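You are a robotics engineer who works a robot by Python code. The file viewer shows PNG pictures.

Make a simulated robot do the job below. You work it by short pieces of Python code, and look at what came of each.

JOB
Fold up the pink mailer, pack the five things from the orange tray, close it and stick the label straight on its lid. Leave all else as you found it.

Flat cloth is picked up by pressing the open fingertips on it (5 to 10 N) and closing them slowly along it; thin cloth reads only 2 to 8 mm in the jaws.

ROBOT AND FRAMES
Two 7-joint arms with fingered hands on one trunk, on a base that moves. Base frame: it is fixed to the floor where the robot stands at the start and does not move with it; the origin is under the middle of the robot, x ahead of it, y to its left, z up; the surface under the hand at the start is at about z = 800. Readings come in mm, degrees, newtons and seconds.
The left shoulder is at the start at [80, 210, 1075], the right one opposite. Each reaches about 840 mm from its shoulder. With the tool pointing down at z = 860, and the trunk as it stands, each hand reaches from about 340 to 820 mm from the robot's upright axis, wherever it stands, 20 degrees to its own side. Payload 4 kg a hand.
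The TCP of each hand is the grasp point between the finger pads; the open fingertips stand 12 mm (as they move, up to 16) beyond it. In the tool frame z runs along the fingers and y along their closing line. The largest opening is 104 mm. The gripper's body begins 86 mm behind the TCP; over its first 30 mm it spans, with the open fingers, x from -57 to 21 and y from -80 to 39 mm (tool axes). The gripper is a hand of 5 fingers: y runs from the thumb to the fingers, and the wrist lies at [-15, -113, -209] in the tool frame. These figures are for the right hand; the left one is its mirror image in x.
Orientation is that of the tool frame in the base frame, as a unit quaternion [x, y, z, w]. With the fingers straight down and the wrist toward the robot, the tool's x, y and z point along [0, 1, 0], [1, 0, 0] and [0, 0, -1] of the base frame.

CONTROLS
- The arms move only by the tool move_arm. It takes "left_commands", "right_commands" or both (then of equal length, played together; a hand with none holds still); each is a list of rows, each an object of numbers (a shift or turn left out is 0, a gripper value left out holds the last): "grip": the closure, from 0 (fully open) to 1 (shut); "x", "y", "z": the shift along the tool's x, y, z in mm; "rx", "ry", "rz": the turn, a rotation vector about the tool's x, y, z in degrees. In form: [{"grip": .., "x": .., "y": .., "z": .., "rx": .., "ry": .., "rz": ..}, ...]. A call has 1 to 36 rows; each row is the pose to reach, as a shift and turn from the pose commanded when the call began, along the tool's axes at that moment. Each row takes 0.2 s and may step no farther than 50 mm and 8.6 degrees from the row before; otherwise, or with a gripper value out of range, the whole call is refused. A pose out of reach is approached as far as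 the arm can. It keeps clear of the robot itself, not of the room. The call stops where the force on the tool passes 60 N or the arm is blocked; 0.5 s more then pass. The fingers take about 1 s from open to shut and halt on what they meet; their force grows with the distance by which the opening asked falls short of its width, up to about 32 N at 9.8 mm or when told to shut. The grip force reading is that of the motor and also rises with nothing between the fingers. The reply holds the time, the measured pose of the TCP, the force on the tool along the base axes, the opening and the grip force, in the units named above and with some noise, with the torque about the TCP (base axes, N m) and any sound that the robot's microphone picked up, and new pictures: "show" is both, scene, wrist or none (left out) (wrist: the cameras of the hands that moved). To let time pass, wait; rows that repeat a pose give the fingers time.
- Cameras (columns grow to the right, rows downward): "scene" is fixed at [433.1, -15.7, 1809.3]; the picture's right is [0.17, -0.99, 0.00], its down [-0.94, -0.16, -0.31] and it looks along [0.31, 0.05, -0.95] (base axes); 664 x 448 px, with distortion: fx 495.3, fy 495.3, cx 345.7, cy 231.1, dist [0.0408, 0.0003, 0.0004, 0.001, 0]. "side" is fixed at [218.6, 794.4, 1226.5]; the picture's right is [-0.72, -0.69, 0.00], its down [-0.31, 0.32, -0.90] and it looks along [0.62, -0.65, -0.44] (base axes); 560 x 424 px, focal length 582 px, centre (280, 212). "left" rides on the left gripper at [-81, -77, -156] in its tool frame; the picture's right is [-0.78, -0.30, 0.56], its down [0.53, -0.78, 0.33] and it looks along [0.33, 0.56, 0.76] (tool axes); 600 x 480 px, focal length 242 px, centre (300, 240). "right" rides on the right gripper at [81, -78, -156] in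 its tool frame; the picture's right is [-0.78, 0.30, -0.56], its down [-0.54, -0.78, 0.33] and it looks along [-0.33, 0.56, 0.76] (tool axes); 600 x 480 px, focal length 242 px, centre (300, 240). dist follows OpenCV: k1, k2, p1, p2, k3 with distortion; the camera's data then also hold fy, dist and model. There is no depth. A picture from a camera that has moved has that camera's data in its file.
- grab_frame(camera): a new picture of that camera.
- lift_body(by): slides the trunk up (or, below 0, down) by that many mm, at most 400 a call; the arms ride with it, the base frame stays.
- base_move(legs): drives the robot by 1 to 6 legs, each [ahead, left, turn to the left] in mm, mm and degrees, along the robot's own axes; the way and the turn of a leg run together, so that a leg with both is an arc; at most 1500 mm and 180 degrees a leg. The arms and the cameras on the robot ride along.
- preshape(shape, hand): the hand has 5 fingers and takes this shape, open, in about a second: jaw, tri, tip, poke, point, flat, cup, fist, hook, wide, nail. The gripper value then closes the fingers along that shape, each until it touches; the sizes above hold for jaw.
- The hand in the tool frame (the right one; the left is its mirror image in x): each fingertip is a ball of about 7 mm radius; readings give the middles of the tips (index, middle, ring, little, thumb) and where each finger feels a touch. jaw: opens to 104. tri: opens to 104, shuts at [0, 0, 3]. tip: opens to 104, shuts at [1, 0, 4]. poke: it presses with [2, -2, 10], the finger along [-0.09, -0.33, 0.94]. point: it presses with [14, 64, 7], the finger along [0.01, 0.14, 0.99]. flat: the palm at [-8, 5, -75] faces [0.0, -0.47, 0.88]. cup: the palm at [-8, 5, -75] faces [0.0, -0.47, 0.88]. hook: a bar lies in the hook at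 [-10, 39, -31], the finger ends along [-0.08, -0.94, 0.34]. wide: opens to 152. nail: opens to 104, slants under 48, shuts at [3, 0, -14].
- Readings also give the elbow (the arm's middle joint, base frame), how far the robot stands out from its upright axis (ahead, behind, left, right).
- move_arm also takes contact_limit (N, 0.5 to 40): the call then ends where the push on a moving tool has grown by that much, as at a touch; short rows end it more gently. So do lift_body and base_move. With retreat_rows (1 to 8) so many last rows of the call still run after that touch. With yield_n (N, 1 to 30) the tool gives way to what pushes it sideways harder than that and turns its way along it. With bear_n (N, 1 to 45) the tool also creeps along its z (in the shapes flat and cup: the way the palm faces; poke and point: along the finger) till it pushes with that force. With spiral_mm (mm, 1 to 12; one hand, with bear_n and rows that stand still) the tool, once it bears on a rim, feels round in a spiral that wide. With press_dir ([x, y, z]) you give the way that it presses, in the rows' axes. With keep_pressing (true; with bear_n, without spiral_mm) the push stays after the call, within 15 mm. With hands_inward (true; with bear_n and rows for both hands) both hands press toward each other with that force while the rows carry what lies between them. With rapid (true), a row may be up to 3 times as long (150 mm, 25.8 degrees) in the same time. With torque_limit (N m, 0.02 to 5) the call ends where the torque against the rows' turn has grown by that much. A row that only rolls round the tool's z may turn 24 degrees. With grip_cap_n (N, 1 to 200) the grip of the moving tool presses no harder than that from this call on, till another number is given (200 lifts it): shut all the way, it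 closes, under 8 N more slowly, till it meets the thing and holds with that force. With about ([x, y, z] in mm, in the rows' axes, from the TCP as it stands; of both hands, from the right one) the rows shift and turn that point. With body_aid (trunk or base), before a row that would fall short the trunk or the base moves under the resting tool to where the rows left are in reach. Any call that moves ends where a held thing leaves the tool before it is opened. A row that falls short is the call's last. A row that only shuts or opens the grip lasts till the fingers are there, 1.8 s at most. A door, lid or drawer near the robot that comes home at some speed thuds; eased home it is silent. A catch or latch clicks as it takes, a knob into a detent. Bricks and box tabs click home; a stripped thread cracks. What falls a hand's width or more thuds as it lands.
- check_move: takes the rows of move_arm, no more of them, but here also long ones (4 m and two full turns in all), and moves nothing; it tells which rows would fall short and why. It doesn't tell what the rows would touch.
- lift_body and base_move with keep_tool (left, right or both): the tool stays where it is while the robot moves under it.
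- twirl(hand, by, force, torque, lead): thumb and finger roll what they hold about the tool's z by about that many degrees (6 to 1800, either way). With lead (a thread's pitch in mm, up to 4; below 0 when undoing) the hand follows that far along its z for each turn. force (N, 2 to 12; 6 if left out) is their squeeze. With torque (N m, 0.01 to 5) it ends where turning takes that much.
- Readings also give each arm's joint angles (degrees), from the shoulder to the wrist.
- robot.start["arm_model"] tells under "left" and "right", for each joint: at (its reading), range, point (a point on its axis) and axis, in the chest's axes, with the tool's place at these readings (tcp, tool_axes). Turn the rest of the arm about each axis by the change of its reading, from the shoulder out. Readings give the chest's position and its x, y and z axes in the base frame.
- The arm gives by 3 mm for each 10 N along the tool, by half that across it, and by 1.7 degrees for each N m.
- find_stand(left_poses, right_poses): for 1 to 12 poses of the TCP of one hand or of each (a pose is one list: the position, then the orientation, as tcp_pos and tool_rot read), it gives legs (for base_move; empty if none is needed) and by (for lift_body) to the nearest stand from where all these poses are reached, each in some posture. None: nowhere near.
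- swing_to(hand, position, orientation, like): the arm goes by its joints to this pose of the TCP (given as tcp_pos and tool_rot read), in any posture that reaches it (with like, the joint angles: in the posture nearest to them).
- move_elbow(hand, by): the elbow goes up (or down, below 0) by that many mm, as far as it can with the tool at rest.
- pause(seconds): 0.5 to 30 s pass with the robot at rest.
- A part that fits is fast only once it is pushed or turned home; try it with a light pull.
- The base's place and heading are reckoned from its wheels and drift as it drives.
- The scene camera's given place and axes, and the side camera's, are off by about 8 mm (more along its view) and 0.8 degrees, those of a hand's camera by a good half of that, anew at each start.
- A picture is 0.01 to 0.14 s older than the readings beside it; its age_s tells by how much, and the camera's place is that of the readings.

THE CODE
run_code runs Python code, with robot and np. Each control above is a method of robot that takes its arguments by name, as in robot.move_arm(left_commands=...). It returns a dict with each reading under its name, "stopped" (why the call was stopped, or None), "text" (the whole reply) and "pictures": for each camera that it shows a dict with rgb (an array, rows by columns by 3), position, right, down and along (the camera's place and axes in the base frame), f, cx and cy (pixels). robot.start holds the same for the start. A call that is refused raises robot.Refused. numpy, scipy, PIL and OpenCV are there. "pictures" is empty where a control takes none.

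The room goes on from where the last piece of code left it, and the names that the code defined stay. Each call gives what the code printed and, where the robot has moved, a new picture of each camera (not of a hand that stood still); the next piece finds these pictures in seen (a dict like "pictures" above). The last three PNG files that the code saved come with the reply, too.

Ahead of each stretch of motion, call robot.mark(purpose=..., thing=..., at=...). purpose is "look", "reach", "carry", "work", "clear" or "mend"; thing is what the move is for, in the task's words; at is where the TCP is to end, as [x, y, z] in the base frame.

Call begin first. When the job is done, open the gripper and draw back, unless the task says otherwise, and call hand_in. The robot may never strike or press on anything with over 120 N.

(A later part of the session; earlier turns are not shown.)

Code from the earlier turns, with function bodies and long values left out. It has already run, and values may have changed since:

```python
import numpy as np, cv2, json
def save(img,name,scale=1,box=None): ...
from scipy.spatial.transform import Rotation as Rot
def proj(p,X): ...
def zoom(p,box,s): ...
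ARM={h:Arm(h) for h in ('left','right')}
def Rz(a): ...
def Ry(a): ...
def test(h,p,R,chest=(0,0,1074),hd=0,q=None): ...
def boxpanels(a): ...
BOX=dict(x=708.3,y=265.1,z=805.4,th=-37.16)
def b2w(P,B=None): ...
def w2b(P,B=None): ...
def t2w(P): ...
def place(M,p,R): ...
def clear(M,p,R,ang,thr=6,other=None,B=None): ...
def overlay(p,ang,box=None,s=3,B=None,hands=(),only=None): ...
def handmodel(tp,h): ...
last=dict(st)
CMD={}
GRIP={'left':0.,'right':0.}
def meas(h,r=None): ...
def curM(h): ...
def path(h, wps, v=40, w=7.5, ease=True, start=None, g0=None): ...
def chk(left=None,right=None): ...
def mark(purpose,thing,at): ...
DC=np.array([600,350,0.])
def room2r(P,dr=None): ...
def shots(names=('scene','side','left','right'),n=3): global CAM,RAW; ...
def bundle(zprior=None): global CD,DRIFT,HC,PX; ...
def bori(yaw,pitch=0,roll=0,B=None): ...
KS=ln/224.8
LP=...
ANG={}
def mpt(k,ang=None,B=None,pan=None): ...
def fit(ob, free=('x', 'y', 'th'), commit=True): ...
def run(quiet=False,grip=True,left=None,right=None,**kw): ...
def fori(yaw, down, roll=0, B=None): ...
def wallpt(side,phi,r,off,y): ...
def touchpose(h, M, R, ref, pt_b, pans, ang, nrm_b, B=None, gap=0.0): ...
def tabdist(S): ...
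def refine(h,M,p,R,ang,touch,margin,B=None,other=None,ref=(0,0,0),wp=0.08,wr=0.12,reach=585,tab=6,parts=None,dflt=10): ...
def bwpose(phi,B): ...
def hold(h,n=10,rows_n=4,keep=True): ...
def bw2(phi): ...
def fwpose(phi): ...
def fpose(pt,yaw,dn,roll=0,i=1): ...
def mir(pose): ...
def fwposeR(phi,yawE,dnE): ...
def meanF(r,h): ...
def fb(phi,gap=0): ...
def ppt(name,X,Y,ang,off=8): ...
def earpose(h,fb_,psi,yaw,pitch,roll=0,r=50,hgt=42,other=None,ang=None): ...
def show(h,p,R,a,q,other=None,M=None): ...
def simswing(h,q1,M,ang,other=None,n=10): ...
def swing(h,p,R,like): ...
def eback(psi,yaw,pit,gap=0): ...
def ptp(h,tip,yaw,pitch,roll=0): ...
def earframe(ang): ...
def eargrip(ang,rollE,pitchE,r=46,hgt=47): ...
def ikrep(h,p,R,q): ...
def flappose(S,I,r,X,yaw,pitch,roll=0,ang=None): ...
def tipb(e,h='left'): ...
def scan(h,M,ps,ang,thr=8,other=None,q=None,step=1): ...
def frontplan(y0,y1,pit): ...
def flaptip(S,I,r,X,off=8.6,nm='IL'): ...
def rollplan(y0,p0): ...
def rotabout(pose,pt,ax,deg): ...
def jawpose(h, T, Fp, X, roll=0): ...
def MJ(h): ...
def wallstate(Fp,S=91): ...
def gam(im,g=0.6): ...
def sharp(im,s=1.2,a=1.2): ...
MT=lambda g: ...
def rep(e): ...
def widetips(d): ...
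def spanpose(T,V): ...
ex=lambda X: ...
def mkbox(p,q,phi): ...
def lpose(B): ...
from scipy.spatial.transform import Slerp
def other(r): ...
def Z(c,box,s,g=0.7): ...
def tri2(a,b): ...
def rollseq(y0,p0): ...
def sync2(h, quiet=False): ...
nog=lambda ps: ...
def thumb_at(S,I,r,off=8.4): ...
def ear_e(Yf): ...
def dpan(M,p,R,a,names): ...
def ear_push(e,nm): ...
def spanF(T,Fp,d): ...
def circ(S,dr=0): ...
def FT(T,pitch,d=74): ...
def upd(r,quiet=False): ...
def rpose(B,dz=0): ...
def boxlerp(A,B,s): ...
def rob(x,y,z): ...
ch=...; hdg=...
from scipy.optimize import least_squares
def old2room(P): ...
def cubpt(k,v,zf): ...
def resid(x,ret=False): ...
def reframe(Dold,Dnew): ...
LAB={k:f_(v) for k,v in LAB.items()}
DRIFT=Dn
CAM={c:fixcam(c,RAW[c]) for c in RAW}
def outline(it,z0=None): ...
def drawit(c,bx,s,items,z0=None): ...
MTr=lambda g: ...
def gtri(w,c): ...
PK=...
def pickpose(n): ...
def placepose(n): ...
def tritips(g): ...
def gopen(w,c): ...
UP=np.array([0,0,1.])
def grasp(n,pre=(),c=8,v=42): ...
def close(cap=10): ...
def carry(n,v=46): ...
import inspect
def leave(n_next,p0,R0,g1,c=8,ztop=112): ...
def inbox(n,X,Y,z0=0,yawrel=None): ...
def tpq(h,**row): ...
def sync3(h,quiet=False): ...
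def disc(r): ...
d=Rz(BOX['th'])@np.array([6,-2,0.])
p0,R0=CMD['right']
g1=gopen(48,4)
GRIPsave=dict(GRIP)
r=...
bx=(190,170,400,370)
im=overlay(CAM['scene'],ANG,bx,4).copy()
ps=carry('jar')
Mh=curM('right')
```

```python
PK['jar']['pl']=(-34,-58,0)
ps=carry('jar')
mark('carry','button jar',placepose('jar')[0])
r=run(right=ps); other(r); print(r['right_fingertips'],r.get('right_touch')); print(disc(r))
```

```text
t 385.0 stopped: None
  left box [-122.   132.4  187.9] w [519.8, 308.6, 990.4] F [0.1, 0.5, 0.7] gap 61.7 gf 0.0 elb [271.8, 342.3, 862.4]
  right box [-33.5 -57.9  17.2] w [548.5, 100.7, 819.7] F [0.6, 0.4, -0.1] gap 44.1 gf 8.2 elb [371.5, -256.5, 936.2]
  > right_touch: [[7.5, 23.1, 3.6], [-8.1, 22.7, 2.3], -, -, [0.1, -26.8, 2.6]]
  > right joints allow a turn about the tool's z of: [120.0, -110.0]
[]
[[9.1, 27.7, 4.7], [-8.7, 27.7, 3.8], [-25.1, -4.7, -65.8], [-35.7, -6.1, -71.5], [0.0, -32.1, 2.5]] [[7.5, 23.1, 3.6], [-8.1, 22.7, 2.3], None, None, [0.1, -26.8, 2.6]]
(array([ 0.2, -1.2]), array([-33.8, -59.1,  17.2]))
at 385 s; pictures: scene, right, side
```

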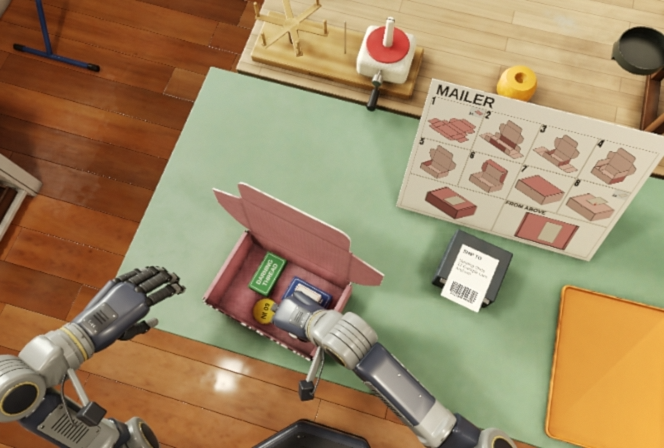

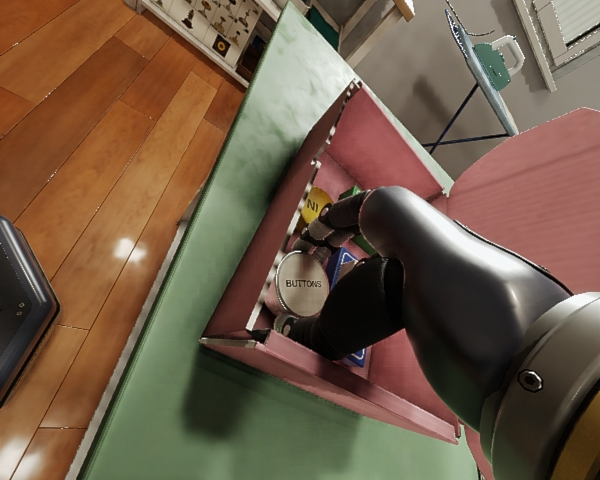

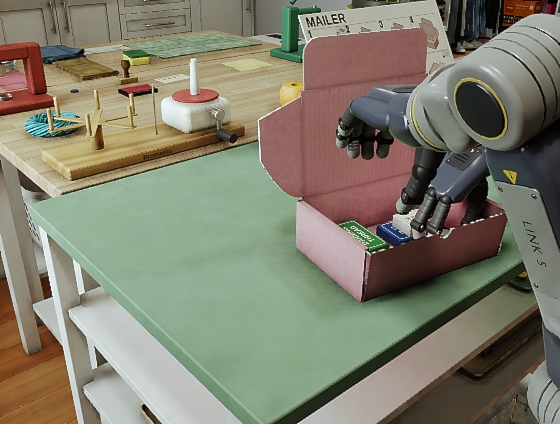

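```python
a=ARM['right']
print(ARM['right'].rng, ARM['left'].rng)
def angs(al,phi=None,psi=None,**kw):
    a=dict(ANG); a['lid']=180-a['B']-al
    if phi is not None: a['wL']=a['wR']=phi
    if psi is not None: a['tuck']=psi
    a.update(kw); return a
def wingpt(s,r,w,a):
    t=boxpanels(a)['wL' if s>0 else 'wR'][0]; return t[0]@np.array([148*KS+r,s*(108*KS+w),0])+t[1]
def wori(s,th,dl,tilt=0):
    th,dl=np.radians([th,dl]); y=np.array([np.cos(th),s*np.sin(th),0]); zh=np.array([np.sin(th),-s*np.cos(th),0]); z=np.cos(dl)*zh-np.sin(dl)*UP
    return Rz(BOX['th'])@Ry(tilt)@np.c_[np.cross(y,z),y,z]
def wpose(h,al,phi,th,dl,r=108,w=50,tilt=0):
    s=1 if h=='left' else -1; R=wori(s,th,dl,tilt); return b2w(wingpt(s,r,w,angs(al,phi)))-R[:,2]*3.5,R
MT=lambda h:(lambda g:handmodel(tritips(g),h))
AL0=180-ANG['B']-ANG['lid']; print(AL0)
KEY=[(AL0,0,0),(AL0,30,28),(AL0,60,52),(AL0,97,70),(75,97,70),(52,92,70)]
for d in (540,580,620):
  for cz in (1075,1124):
    for dl in (20,35):
        c=np.r_[b2w([-d,0,0])[:2],cz]; q=np.array([60,60,-60,80,40,-40,0.]); out=[]
        for al,phi,th in KEY:
            p,R=wpose('right',al,phi,th,dl); q,e,ea,P=test('right',p,R,c,BOX['th'],q); out.append((np.round(q).astype(int).tolist(),e,ea,np.round(w2b(P[3])).astype(int).tolist()))
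        print(d,cz,dl); 
        for o in (out[0],out[3],out[5]): print('   ',*o)
```

```text
[[-107.  107.]
 [ -66.  124.]
 [-147.  147.]
 [   2.  147.]
 [-164.  164.]
 [-115.  115.]
 [-172.  172.]] [[-107.  107.]
 [ -66.  124.]
 [-147.  147.]
 [   2.  147.]
 [-164.  164.]
 [-115.  115.]
 [-172.  172.]]
96.30092717826824
540 1075 20
    [41, 57, -40, 70, 92, -64, 26] 0.0 0.0 [-285, -380, 98]
    [-8, 32, -25, 110, -39, -84, 114] 0.0 0.0 [-319, -200, 9]
    [-24, 11, -11, 120, -52, -76, 117] 0.0 0.0 [-427, -199, -26]
540 1075 35
    [41, 65, -45, 72, 84, -67, 31] 0.0 0.0 [-271, -397, 134]
    [-2, 46, -32, 105, -27, -104, 107] 0.0 0.0 [-257, -213, 53]
    [-38, 23, 6, 118, -48, -91, 97] 0.0 0.0 [-384, -147, -10]
540 1124 20
    [41, 52, -41, 68, 93, -62, 20] 0.0 0.0 [-299, -370, 126]
    [-5, 24, -27, 108, -43, -77, 120] 0.0 0.0 [-356, -211, 41]
    [-14, 4, -21, 116, -55, -69, 127] 0.0 0.0 [-460, -218, 21]
540 1124 35
    [42, 59, -47, 72, 83, -64, 26] 0.0 0.0 [-285, -389, 156]
    [-5, 36, -28, 105, -33, -95, 108] 0.0 0.0 [-300, -205, 69]
    [-28, 15, -5, 116, -47, -86, 107] 0.0 0.0 [-412, -186, 26]
580 1075 20
    [34, 62, -36, 57, 93, -64, 21] 0.0 0.0 [-296, -366, 119]
    [-8, 36, -22, 102, -37, -80, 115] 0.0 0.0 [-340, -197, 20]
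    [-24, 16, -6, 113, -49, -72, 116] 0.0 0.0 [-442, -186, -21]
580 1075 35
    [35, 69, -42, 60, 85, -66, 25] 0.0 0.0 [-284, -379, 151]
    [0, 50, -33, 97, -23, -99, 110] 0.0 0.0 [-282, -221, 69]
    [-30, 28, 1, 111, -44, -89, 98] 0.0 0.0 [-396, -150, -2]
580 1124 20
    [34, 57, -37, 55, 94, -62, 14] 0.0 0.0 [-306, -357, 147]
    [-8, 29, -21, 100, -41, -72, 120] 0.0 0.0 [-374, -201, 50]
    [-20, 10, -10, 109, -52, -66, 125] 0.0 0.0 [-471, -203, 23]
580 1124 35
    [35, 64, -43, 59, 84, -63, 20] 0.0 0.0 [-296, -374, 175]
    [-3, 41, -29, 96, -29, -91, 110] 0.0 0.0 [-319, -210, 84]
    [-24, 20, -5, 109, -44, -83, 106] 0.0 0.0 [-424, -178, 33]
620 1075 20
    [27, 68, -31, 42, 94, -64, 13] 0.0 0.0 [-305, -345, 146]
    [-8, 41, -19, 93, -36, -75, 116] 0.0 0.0 [-362, -191, 33]
    [-25, 22, -1, 106, -47, -68, 115] 0.0 0.0 [-457, -173, -13]
620 1075 35
    [28, 74, -39, 45, 85, -66, 17] 0.0 0.0 [-297, -355, 175]
    [0, 55, -33, 87, -20, -93, 112] 0.0 0.0 [-308, -223, 86]
    [-23, 33, -3, 103, -41, -86, 100] 0.0 0.0 [-409, -155, 9]
620 1124 20
    [27, 64, -31, 39, 95, -63, 7] 0.0 0.0 [-313, -338, 175]
    [-11, 34, -16, 91, -41, -68, 120] 0.0 0.0 [-393, -189, 62]
    [-25, 16, -1, 102, -50, -62, 123] 0.0 0.0 [-485, -185, 28]
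620 1124 35
    [28, 69, -39, 45, 86, -63, 13] 0.0 0.0 [-307, -352, 199]
    [-3, 46, -28, 87, -26, -86, 112] 0.0 0.0 [-339, -211, 101]
    [-21, 26, -6, 101, -41, -80, 106] 0.0 0.0 [-437, -173, 43]
at 385 s; pictures: none, as the robot has not moved
```

```python
shots()
ST=b2w([-590,0,0])[:2]; print(ST)
for c,nm in (('right','a.png'),('left','b.png'),('scene','c.png')):
    im=np.ascontiguousarray(zoom(CAM[c],(0,0,CAM[c]['rgb'].shape[1],CAM[c]['rgb'].shape[0]),1.5))
    for t in np.linspace(0,2*np.pi,90):
        P=np.r_[ST+290*np.array([np.cos(t),np.sin(t)]),0]
        if (P-CAM[c]['position'])@CAM[c]['along']>100:
            u=proj(CAM[c],P)*1.5
            if np.abs(u).max()<3000: cv2.circle(im,tuple(u.round().astype(int).tolist()),3,(0,255,255),-1)
    save(im,nm)
for al,phi,th in KEY:
    pl,Rl=wpose('left',al,phi,th,22); pr,Rr_=wpose('right',al,phi,th,22)
    print(al,phi,th,np.round(w2b(pr)),clear(MT('right')(0.97),pr,Rr_,angs(al,phi),12,other=place(MT('left')(0.97),pl,Rl)))
```

```text
[ 33.5 319.3]
96.30092717826824 0 0 [  93. -163.  182.] wR-ff3:-1
96.30092717826824 30 28 [  67. -156.  184.] wR-ff3:-1
96.30092717826824 60 52 [  48. -137.  186.] wR-ff3:-1
96.30092717826824 97 70 [  41. -105.  187.] wR-th3:-3
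75 97 70 [   3. -105.  166.] wR-th3:-4
52 92 70 [ -27. -110.  129.] wR-ff3:-2
at 385 s; pictures: a.png, b.png, c.png
```

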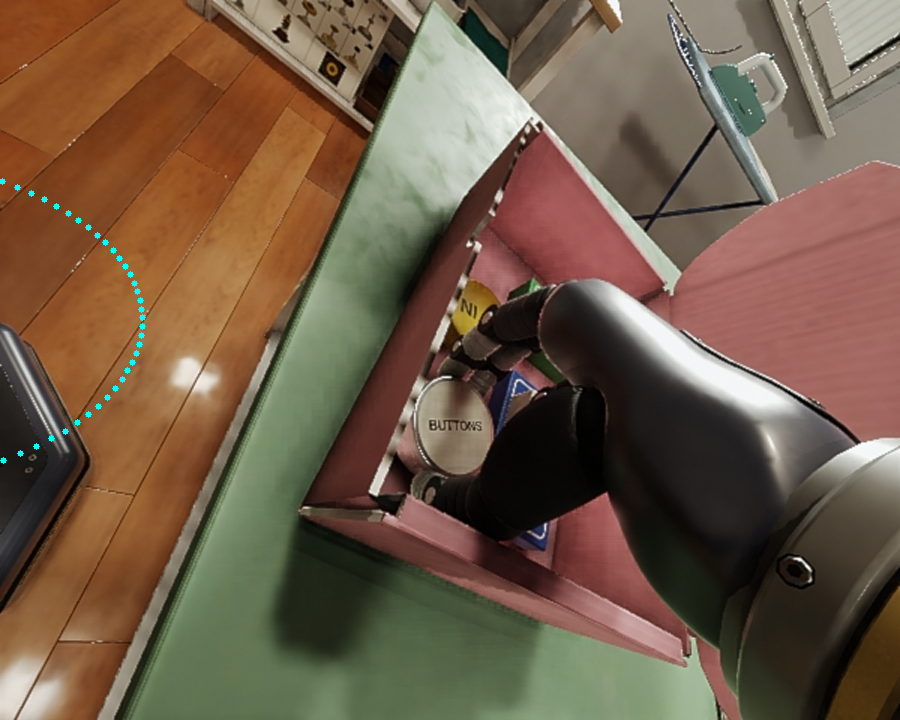

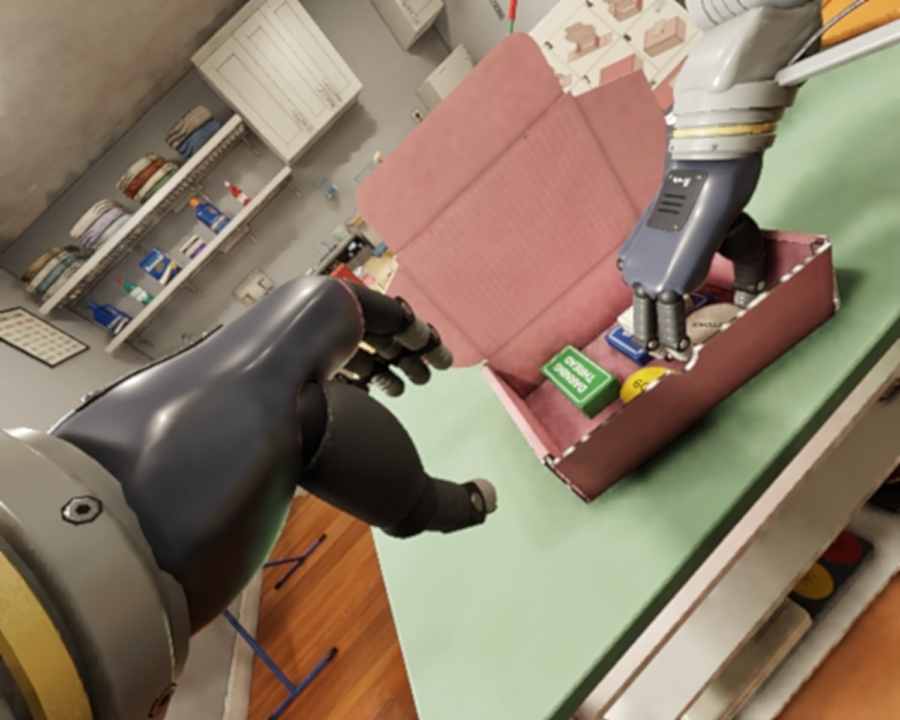

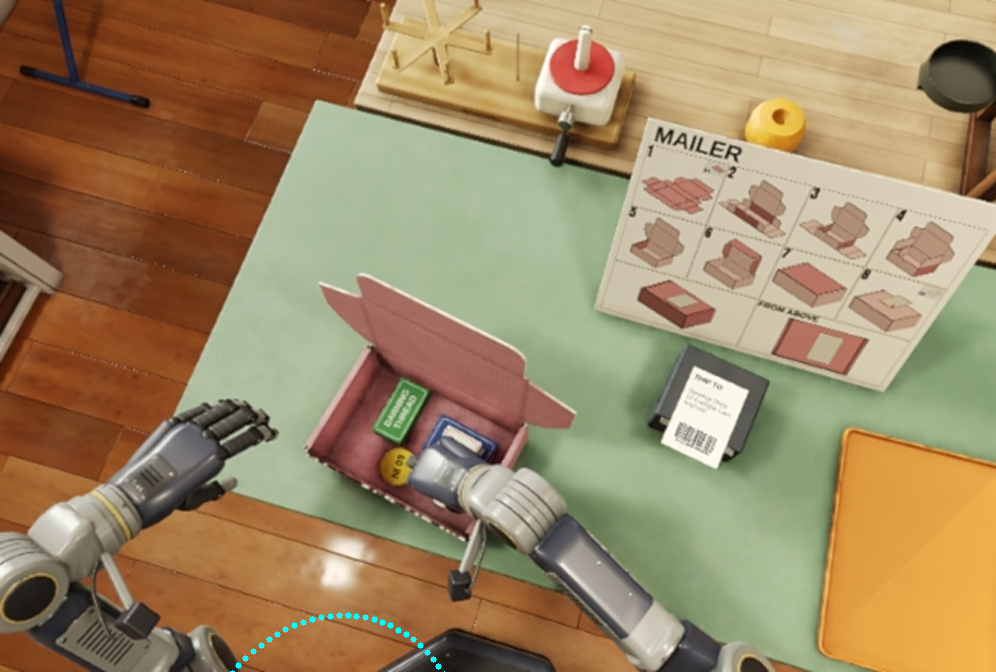

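```python
sync3('right')
base0=np.array(last['robot x, y, heading']); base1=np.r_[ST,BOX['th']]
def bodymap(p,R,a,b):
    # pose that rides from stand a to stand b
    Q=Rz(b[2]-a[2]); return np.r_[b[:2],0]+Q@(p-np.r_[a[:2],0]),Q@R
DL=22
pg,Rg=wpose('right',AL0,0,0,DL); pready=pg+Rz(BOX['th'])@np.array([-35,-95,25.])
pb,Rb=bodymap(pready,Rg,base1,base0); print(pb,w2b(pb))
p0,R0=CMD['right']; g1=gopen(48,5); b=w2b(p0)
sl=lambda Ra,Rb_,t: Slerp([0,1],Rot.from_matrix(np.array([Ra,Rb_])))(t).as_matrix()
W=[(p0+UP*14,R0,g1,14),(b2w([b[0],b[1]-2,92]),R0,g1,38),(b2w([-30,-120,135]),sl(R0,Rb,0.12),g1),(b2w([-5,-260,180]),sl(R0,Rb,0.45),0.55),(pb,Rb,0.6)]
ps=path('right',W,v=46,g0=g1); print(len(ps)); chk(right=ps); q=scan('right',MTr,ps,ANG,thr=12,step=3)
print(last['robot x, y, heading'],DRIFT)
```

```text
right cmd-meas [ 0.2 -0.  -0.2] deg 0.07 cmd-record [ 0.6 -0.  -0.3] 0.01
[ 710.2 -296.2 1009. ] [ 237.5 -389.9  206.5]
18
check: every row is in reach
right fingertips at the last pose, as now bent (base frame): [[738.0, -292.0, 1016.0], [738.0, -299.0, 999.0], [698.0, -365.0, 1010.0], [696.0, -375.0, 1002.0], [678.0, -290.0, 1008.0]]
0 [-33, -58, 24] [7, 56, -67, 83, 58, -68, -16]  eFR-th1:11 PR-th1:7 IR-th1:6
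1 [-33, -58, 48] [7, 60, -69, 84, 61, -69, -14]  eFR-th2:11 PR-th2:8 IR-th2:7
2 [-33, -60, 84] [8, 67, -69, 85, 66, -70, -11]  IR-th3:12
3 [-32, -87, 112] [15, 69, -70, 91, 72, -70, -6]  
6 [-19, -181, 155] [38, 67, -68, 102, 85, -68, 0]  
9 [6, -266, 181] [56, 61, -63, 103, 96, -71, 2]  
12 [99, -315, 191] [53, 58, -52, 84, 99, -74, 3]  
15 [191, -365, 201] [46, 59, -40, 63, 98, -75, 7]  
[90.6, 25.4, -5.7] [ 1.7 -0.1  0.4]
at 385 s; pictures: scene, side
```

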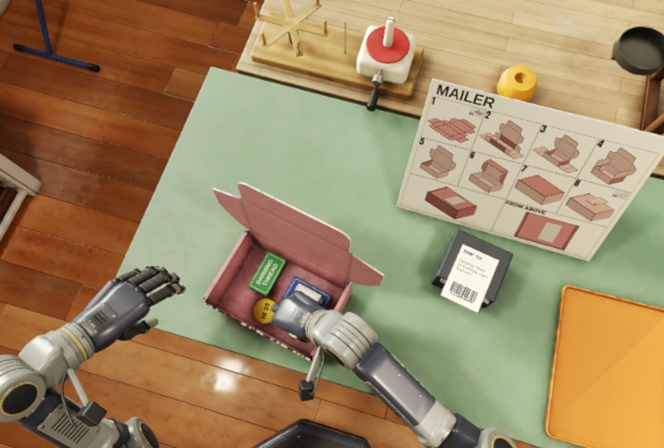

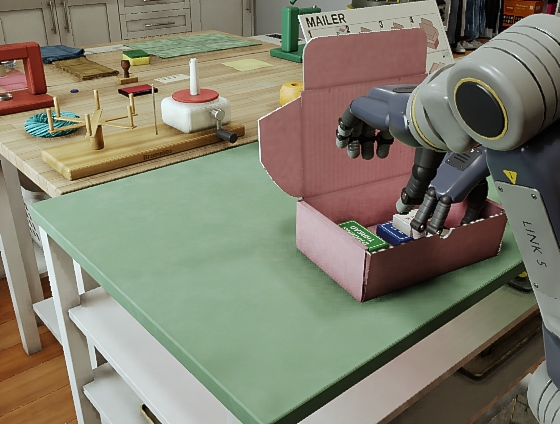

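```python
mark('clear','button jar',pb)
r=run(right=[(p0,R0,g1)],quiet=True)
ps=path('right',W,v=46)
r=run(right=ps,grip_cap_n=6); other(r)
if not r['bad']:
    th=np.radians(base1[2]-base0[2]); V=np.array([[np.sin(th),-(1-np.cos(th))],[1-np.cos(th),np.sin(th)]])/th
    leg=np.linalg.solve(V,Rz(base0[2])[:2,:2].T@(base1[:2]-base0[:2])); print(leg,np.degrees(th))
    mark('reach','lid wings of the mailer',pready)
    r=robot.base_move(legs=[[round(float(leg[0])),round(float(leg[1])),round(float(np.degrees(th)),1)]]); upd(r); print(r['robot x, y, heading'],r['stopped'],ch,hdg)
    sync3('right'); sync3('left')
```

```text
t 391.0 stopped: None
  left box [-120.7  131.8  189.3] w [520.8, 307.6, 991.8] F [0.3, -0.4, 0.0] gap 61.7 gf 0.1 elb [271.8, 342.3, 862.4]
  right box [ 237.8 -390.6  205.1] w [710.3, -297.0, 1007.6] F [-0.2, 0.4, 0.1] gap 42.2 gf 0.1 elb [319.6, -374.9, 962.4]
  > right joints allow a turn about the tool's z of: [90.0, -50.0]
[]
[-114.1  277.3] -11.35775879219943
t 393.5 stopped: None
  left box [-193.   330.2  188.7] w [509.9, 518.5, 991.2] F [-0.1, 0.0, -0.3] gap 61.5 gf 0.1 elb [269.0, 604.4, 857.1]
  right box [  59.2 -250.3  206.9] w [580.7, -110.4, 1009.4] F [-0.4, -0.5, -0.4] gap 42.2 gf 0.1 elb [181.6, -111.3, 962.8]
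[30.4, 325.1, -16.6] None [  89.1   26.9 1124.1] -5.7
right cmd-meas [-0.5 -0.8 -0.7] deg 0.13 cmd-record [-130.   185.    -0.3] 10.81
left cmd-meas [-0.1  0.   0.6] deg 0.13 cmd-record [-11.5 210.2   0.1] 10.95
at 393 s; pictures: scene, right, left, side
```

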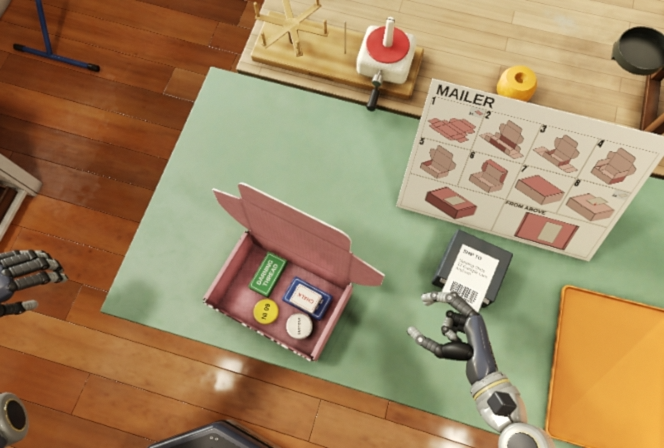

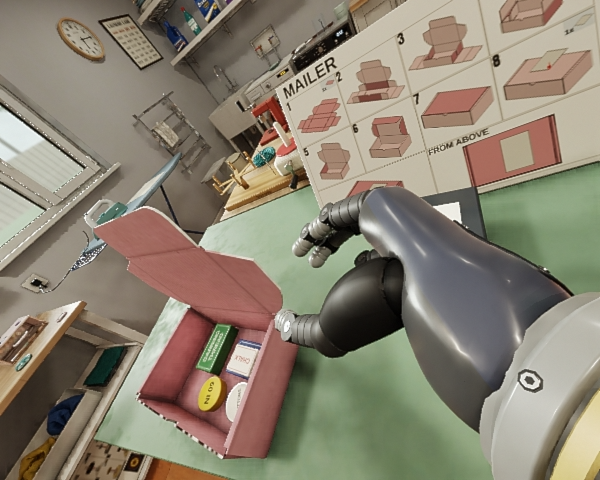

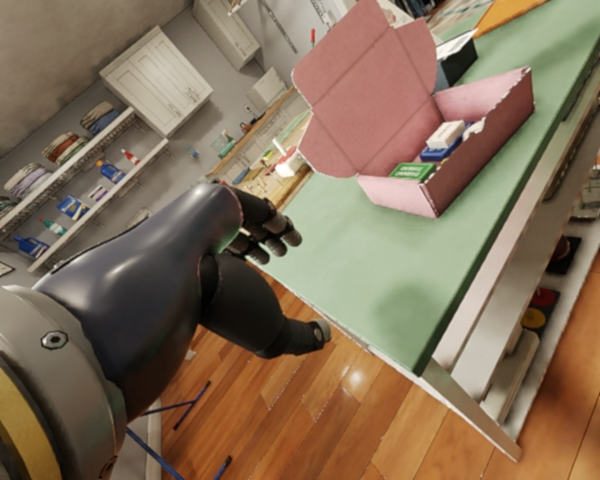

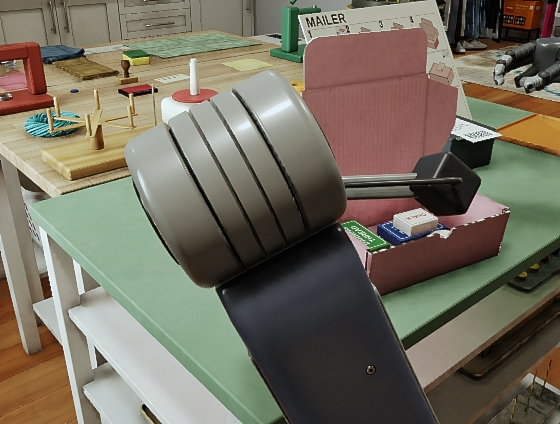

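```python
ch=np.array(last['chest position']); hdg=last['robot x, y, heading'][2]; print(ch,hdg)
shots()
bR=(80,190,320,470); bL=(280,0,560,230)
save(overlay(CAM['right'],ANG,bR,4),'a.png'); save(overlay(CAM['left'],ANG,bL,4),'b.png')
print(LP.keys())
```

```text
[  33.6  325.1 1124.7] -16.6
dict_keys(['sLF', 'sLB', 'sRF', 'sRB', 'iLF', 'iLB', 'iRF', 'iRB', 'wR', 'wL', 'wL2', 'wR2', 'eLF', 'eLB', 'eRF', 'eRB', 'eLF2', 'eLB2', 'eRF2', 'eRB2', 'eLF0', 'eLB0', 'eRF0', 'eRB0', 'nL', 'nR', 'fL', 'fR', 'bL', 'bR', 'lidL', 'lidR', 'hL', 'hR', 'tL', 'tR', 'oLF', 'oLB', 'oRF', 'oRB', 'FL', 'FR', 'BL', 'BR', 'spot', 'spot2', 'aLF', 'aLB', 'aRF', 'aRB', 'pRF', 'pLF'])
at 393 s; pictures: a.png, b.png
```

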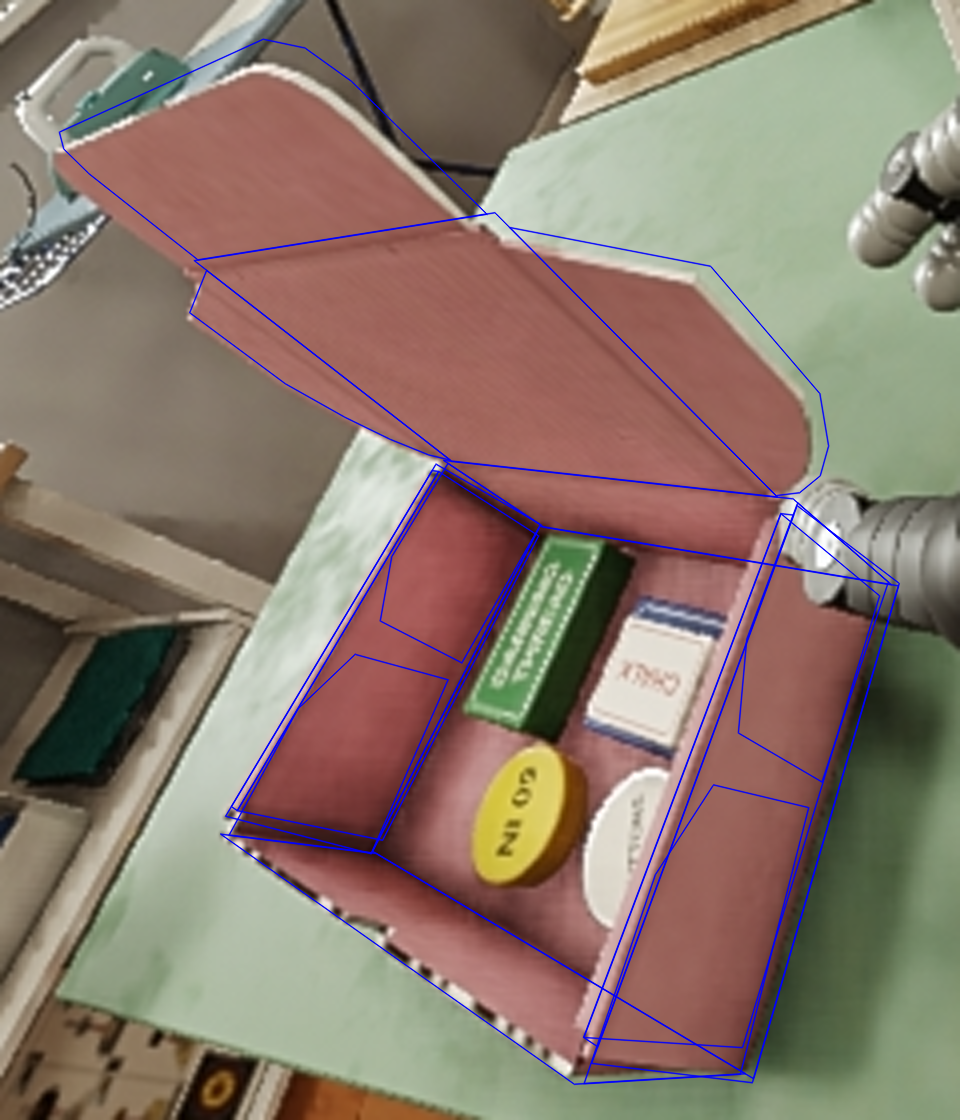

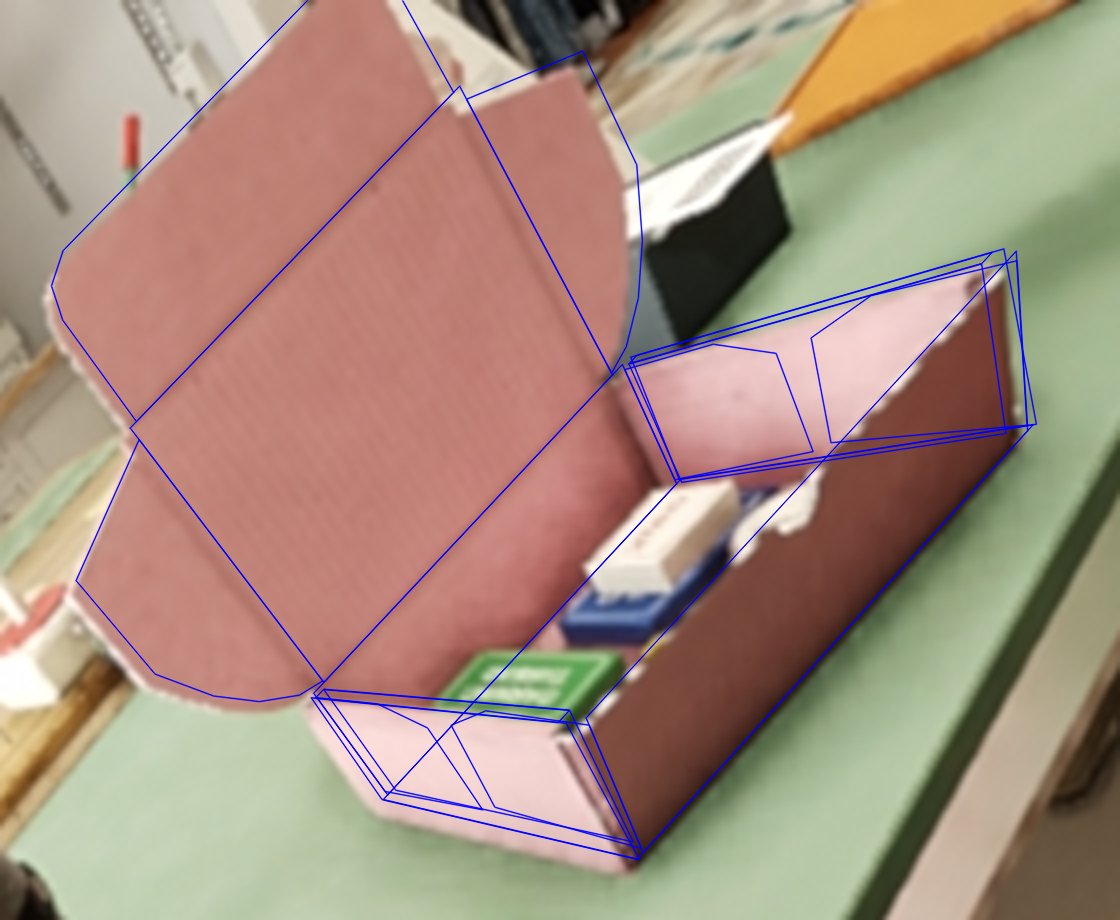

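```python
for k in ['wR','wL','wL2','wR2','fL','fR','lidL','lidR','hL','hR','tL','tR','FL','FR','BL','BR','nL','nR','bL','bR']: print(k,LP[k])
save(Z('right',bR,4,0.8),'a.png'); save(Z('left',bL,4,0.8),'b.png'); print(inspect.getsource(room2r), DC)
```

```text
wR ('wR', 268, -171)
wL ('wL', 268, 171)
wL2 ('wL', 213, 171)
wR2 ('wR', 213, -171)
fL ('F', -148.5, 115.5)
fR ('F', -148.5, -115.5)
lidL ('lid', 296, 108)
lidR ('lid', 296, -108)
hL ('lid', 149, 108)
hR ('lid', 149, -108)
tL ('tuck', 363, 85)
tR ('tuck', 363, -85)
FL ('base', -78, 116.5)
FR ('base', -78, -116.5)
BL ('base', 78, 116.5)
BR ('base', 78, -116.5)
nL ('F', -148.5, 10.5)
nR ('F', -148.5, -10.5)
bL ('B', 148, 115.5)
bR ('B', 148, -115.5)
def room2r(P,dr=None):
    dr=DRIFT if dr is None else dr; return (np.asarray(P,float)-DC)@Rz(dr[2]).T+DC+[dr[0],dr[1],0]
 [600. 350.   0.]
at 393 s; pictures: a.png, b.png
```

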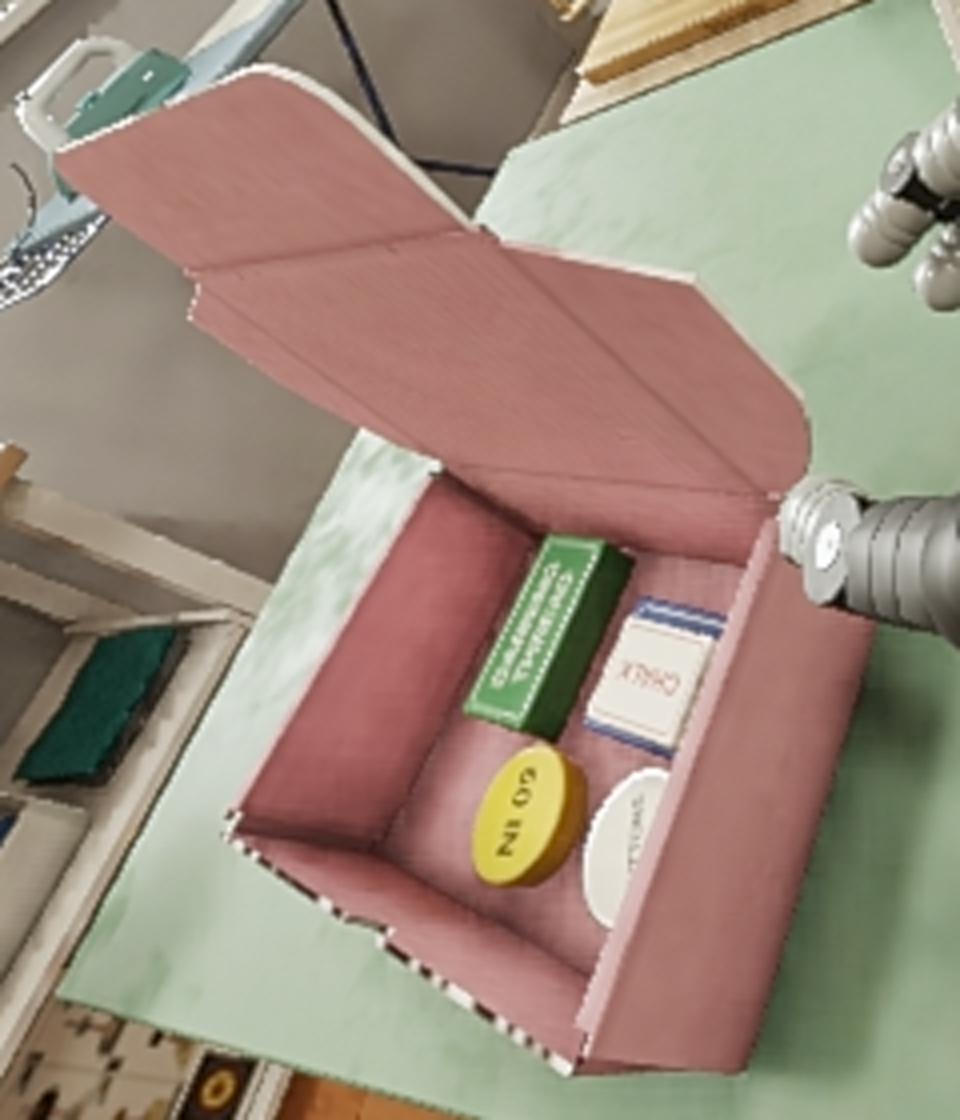

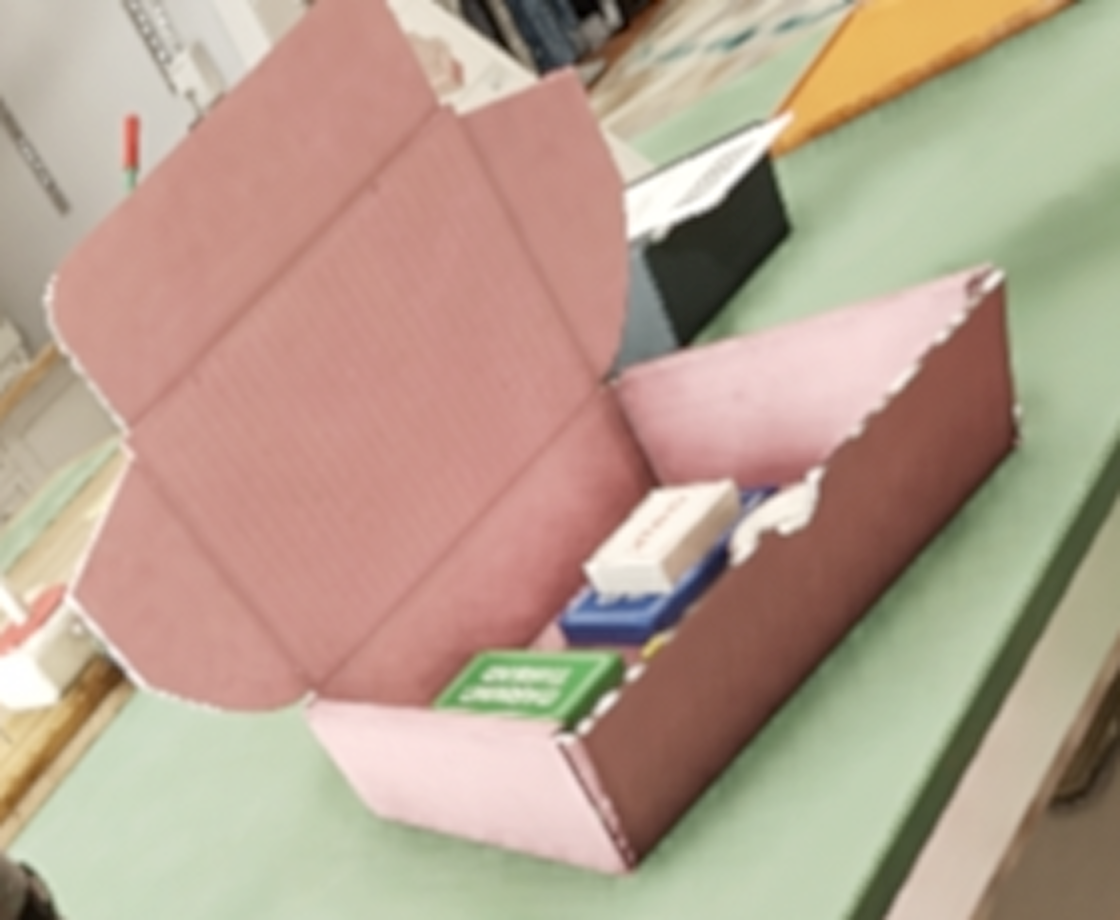

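```python
BOXold=dict(BOX); ANGold=dict(ANG); Dold=np.array(DRIFT,float).copy()
LP['cFL']=('base',-77.5,120); LP['cFR']=('base',-77.5,-120); LP['cBL']=('base',77.5,120)
ob=[('right',bR,4,{'fR':(572,1072),'fL':(230,836),'wR':(694,277),'wL':(191,317),'lidR':(484,229),'lidL':(187,271),'cFR':(744,1070),'hL':(443,466),'hR':(764,494)}),
    ('left',bL,4,{'wL':(69,599),'wR':(573,69),'fL':(574,739),'fR':(1001,273),'cFL':(626,871),'cBL':(378,812),'lidL':(125,441),'lidR':(449,104),'hL':(318,692),'hR':(603,382)})]
fit(ob,('x','y','th'),commit=False)
fit(ob,('x','y','z','th','lid','wL','wR'),commit=False)
fit(ob[:1],('x','y','th'),commit=False); fit(ob[1:],('x','y','th'),commit=False)
```

```text
{'x': 599.3, 'y': 152.3, 'th': -16.7} res {'ri:fR': (-2.6, -0.1), 'ri:fL': (-4.2, -1.0), 'ri:wR': (-0.2, -3.1), 'ri:wL': (-2.3, -0.5), 'ri:lidR': (-0.6, -4.0), 'ri:lidL': (-0.3, -2.0), 'le:wL': (-0.7, -2.0), 'le:wR': (-0.5, -1.8), 'le:fL': (0.7, -2.4), 'le:fR': (0.6, -2.7), 'le:lidR': (-0.2, -1.8)}
{'x': 599.9, 'y': 153.0, 'z': 799.4, 'th': -16.7, 'lid': -2.4, 'wL': -1.2, 'wR': -0.1} res {'ri:fL': (-2.5, -0.9), 'le:cFL': (1.1, 2.0), 'le:hR': (-0.2, 1.7)}
{'x': 598.5, 'y': 151.2, 'th': -16.6} res {'ri:fR': (-1.8, 0.7), 'ri:fL': (-4.1, -0.3), 'ri:wR': (0.5, -3.2), 'ri:wL': (-2.4, -0.2), 'ri:lidR': (-0.1, -4.0), 'ri:lidL': (-0.3, -1.8)}
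{'x': 599.0, 'y': 154.4, 'th': -16.8} res {'le:wR': (-0.6, -1.6), 'le:fR': (0.7, -1.9), 'le:cBL': (-1.7, 0.0), 'le:lidL': (-1.7, -0.1)}
at 393 s; pictures: none, as the robot has not moved
```

```python
Dnew=Dold+[0.7,6.5,0.36]; f=reframe(Dold,Dnew); DRIFT=Dnew
pb_=f([BOXold['x'],BOXold['y'],0]); BOX.update(x=pb_[0],y=pb_[1],th=BOXold['th']+0.36); print(BOX)
print(LAB)
LABold=LAB; 
ANG.update(lid=-2.8,wL=0,wR=0); AL0=180-ANG['B']-ANG['lid']; print(AL0)
G0=0.62
def approach(h,g0):
    s=1 if h=='left' else -1
    p,R=wpose(h,AL0,0,0,DL,tilt=4); p0,R0=CMD[h]
    W=[(p-R[:,2]*45,R,G0,44),(p-R[:,2]*12,R,G0,24),(p,R,G0,12)]
    if h=='left': W=[(b2w([10,305,215]),sl(R0,R,0.8),G0,48)]+W
    return path(h,W,g0=g0)
psL=approach('left',0.0); psR=approach('right',GRIP['right']); print(len(psL),len(psR))
chk(left=psL,right=psR)
qL=scan('left',MT('left'),psL,ANG,thr=8,step=4); qR=scan('right',MT('right'),psR,ANG,thr=8,step=4)
def foldrows(h,keys,n):
    K=np.array(keys,float); out=[]
    for t in np.linspace(0,len(K)-1,n+1)[1:]:
        k=np.array([np.interp(t,np.arange(len(K)),K[:,j]) for j in range(K.shape[1])])
        p,R=wpose(h,k[0],k[1],k[2],k[3],tilt=k[4]); out.append((p,R,None))
    return out
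K1=[(AL0,0,0,DL,4),(AL0,24,22,DL,4),(AL0-1,48,42,DL,3),(AL0-3,72,59,DL,2),(AL0-6,97,73,DL,0)]
K2=[(AL0-6,97,73,DL,0),(71,97,73,DL,0),(52,92,73,DL,0)]
fL=foldrows('left',K1,14)+foldrows('left',K2,12); fR=foldrows('right',K1,14)+foldrows('right',K2,12)
sub=lambda ps:ps[1::2]
psR2=[psR[0]]*(len(psL)-len(psR))+psR
chk(left=psL+fL,right=psR2+fR)
```

```text
{'x': np.float64(599.539479315311), 'y': np.float64(152.69465940677233), 'z': 802.5, 'th': np.float64(-16.69775879219943)}
{'BL': array([ 761.4, -195. ,  875.7]), 'BR': array([ 740.5, -269.8,  876.7]), 'FL': array([ 651. , -165.5,  872.5]), 'FR': array([ 629.7, -239.4,  874.4]), 'dFLtop': array([ 688.1, -154.1,  874. ]), 'dFLbot': array([ 688.3, -155.1,  801.2]), 'dBRtop': array([ 759.6, -295.5,  873.7])}
95.58812029940205
15 5
check: every row is in reach
left fingertips at the last pose, as now bent (base frame): [[769.0, 266.0, 985.0], [770.0, 273.0, 970.0], [772.0, 282.0, 955.0], [779.0, 299.0, 946.0], [696.0, 291.0, 986.0]]
right fingertips at the last pose, as now bent (base frame): [[670.0, -32.0, 989.0], [667.0, -38.0, 973.0], [617.0, -86.0, 982.0], [612.0, -96.0, 974.0], [614.0, -19.0, 985.0]]
0 [-179, 323, 191] [75, 37, -29, 118, 75, -96, -20]  
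4 [-82, 314, 203] [70, 56, -44, 91, 87, -80, -1]  
8 [16, 298, 214] [52, 64, -40, 60, 96, -77, 8]  
12 [93, 184, 190] [31, 62, -30, 48, 88, -69, 16]  
0 [69, -241, 204] [37, 62, -27, 49, 89, -75, 11]  
4 [92, -163, 182] [29, 59, -27, 51, 84, -68, 17]  
check: every row is in reach
left fingertips at the last pose, as now bent (base frame): [[630.0, 294.0, 935.0], [625.0, 297.0, 919.0], [617.0, 303.0, 905.0], [604.0, 315.0, 896.0], [585.0, 231.0, 930.0]]
right fingertips at the last pose, as now bent (base frame): [[549.0, 28.0, 938.0], [543.0, 28.0, 921.0], [482.0, 62.0, 929.0], [471.0, 63.0, 920.0], [545.0, 85.0, 930.0]]
at 393 s; pictures: scene, side
```

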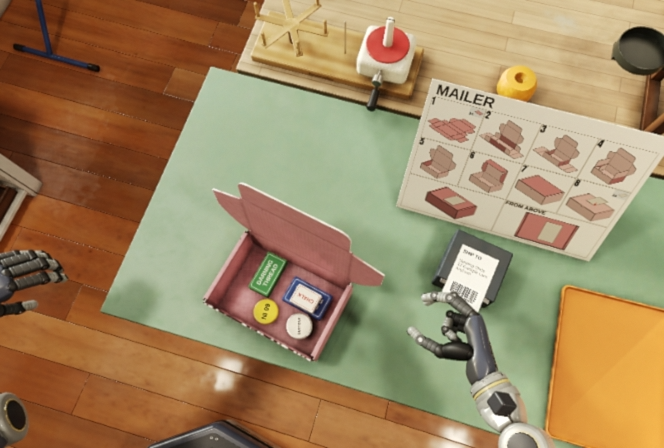

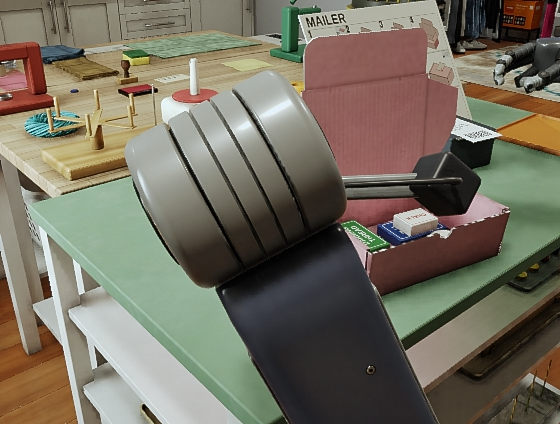

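```python
LAB={k:f(v) for k,v in LABold.items()}
mark('reach','lid wings of the mailer',wpose('left',AL0,0,0,DL,tilt=4)[0])
r=robot.preshape(shape='tri',hand='left'); upd(r,True); GRIP['left']=0.0; sync3('left')
psL=approach('left',0.0); psR=approach('right',GRIP['right']); psR2=[(CMD['right'][0],CMD['right'][1],GRIP['right'])]*(len(psL)-len(psR))+psR
r=run(left=psL,right=psR2,grip_cap_n=6); other(r)
shots()
for h in('left','right'): print(h,np.round(w2b(np.array(last[h+'_fingertips'])@meas(h)[1].T+meas(h)[0]),1)[[0,1,4]].tolist())
save(overlay(CAM['right'],ANG,(130,90,430,400),3,only=['wR','lid','tuck']),'a.png'); save(overlay(CAM['left'],ANG,(170,90,470,400),3,only=['wL','lid','tuck']),'b.png')
save(overlay(CAM['scene'],ANG,(150,130,450,380),3,only=['wL','wR','lid','tuck']),'c.png')
```

```text
left cmd-meas [0.5 0.5 0.6] deg 0.13 cmd-record [-0.3  0.2  0.2] 0.0
t 398.3 stopped: None
  left box [ 90.4 164.  183. ] w [733.2, 283.8, 985.5] F [-0.4, 0.1, -0.4] gap 38.4 gf 0.2 elb [404.4, 520.8, 941.7]
  right box [  91.9 -163.4  182.8] w [640.6, -30.2, 985.3] F [0.5, -0.4, 1.1] gap 39.2 gf 0.0 elb [215.2, -82.7, 955.0]
  > left joints allow a turn about the tool's z of: [50.0, -80.0]
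  > right joints allow a turn about the tool's z of: [80.0, -50.0]
[]
left [[117.0, 157.1, 188.2], [116.8, 162.4, 171.8], [63.6, 161.7, 183.8]]
right [[118.5, -156.4, 187.8], [118.4, -163.3, 170.9], [64.9, -160.9, 183.7]]
at 398 s; pictures: scene, right, left, side, a.png, b.png, c.png
```

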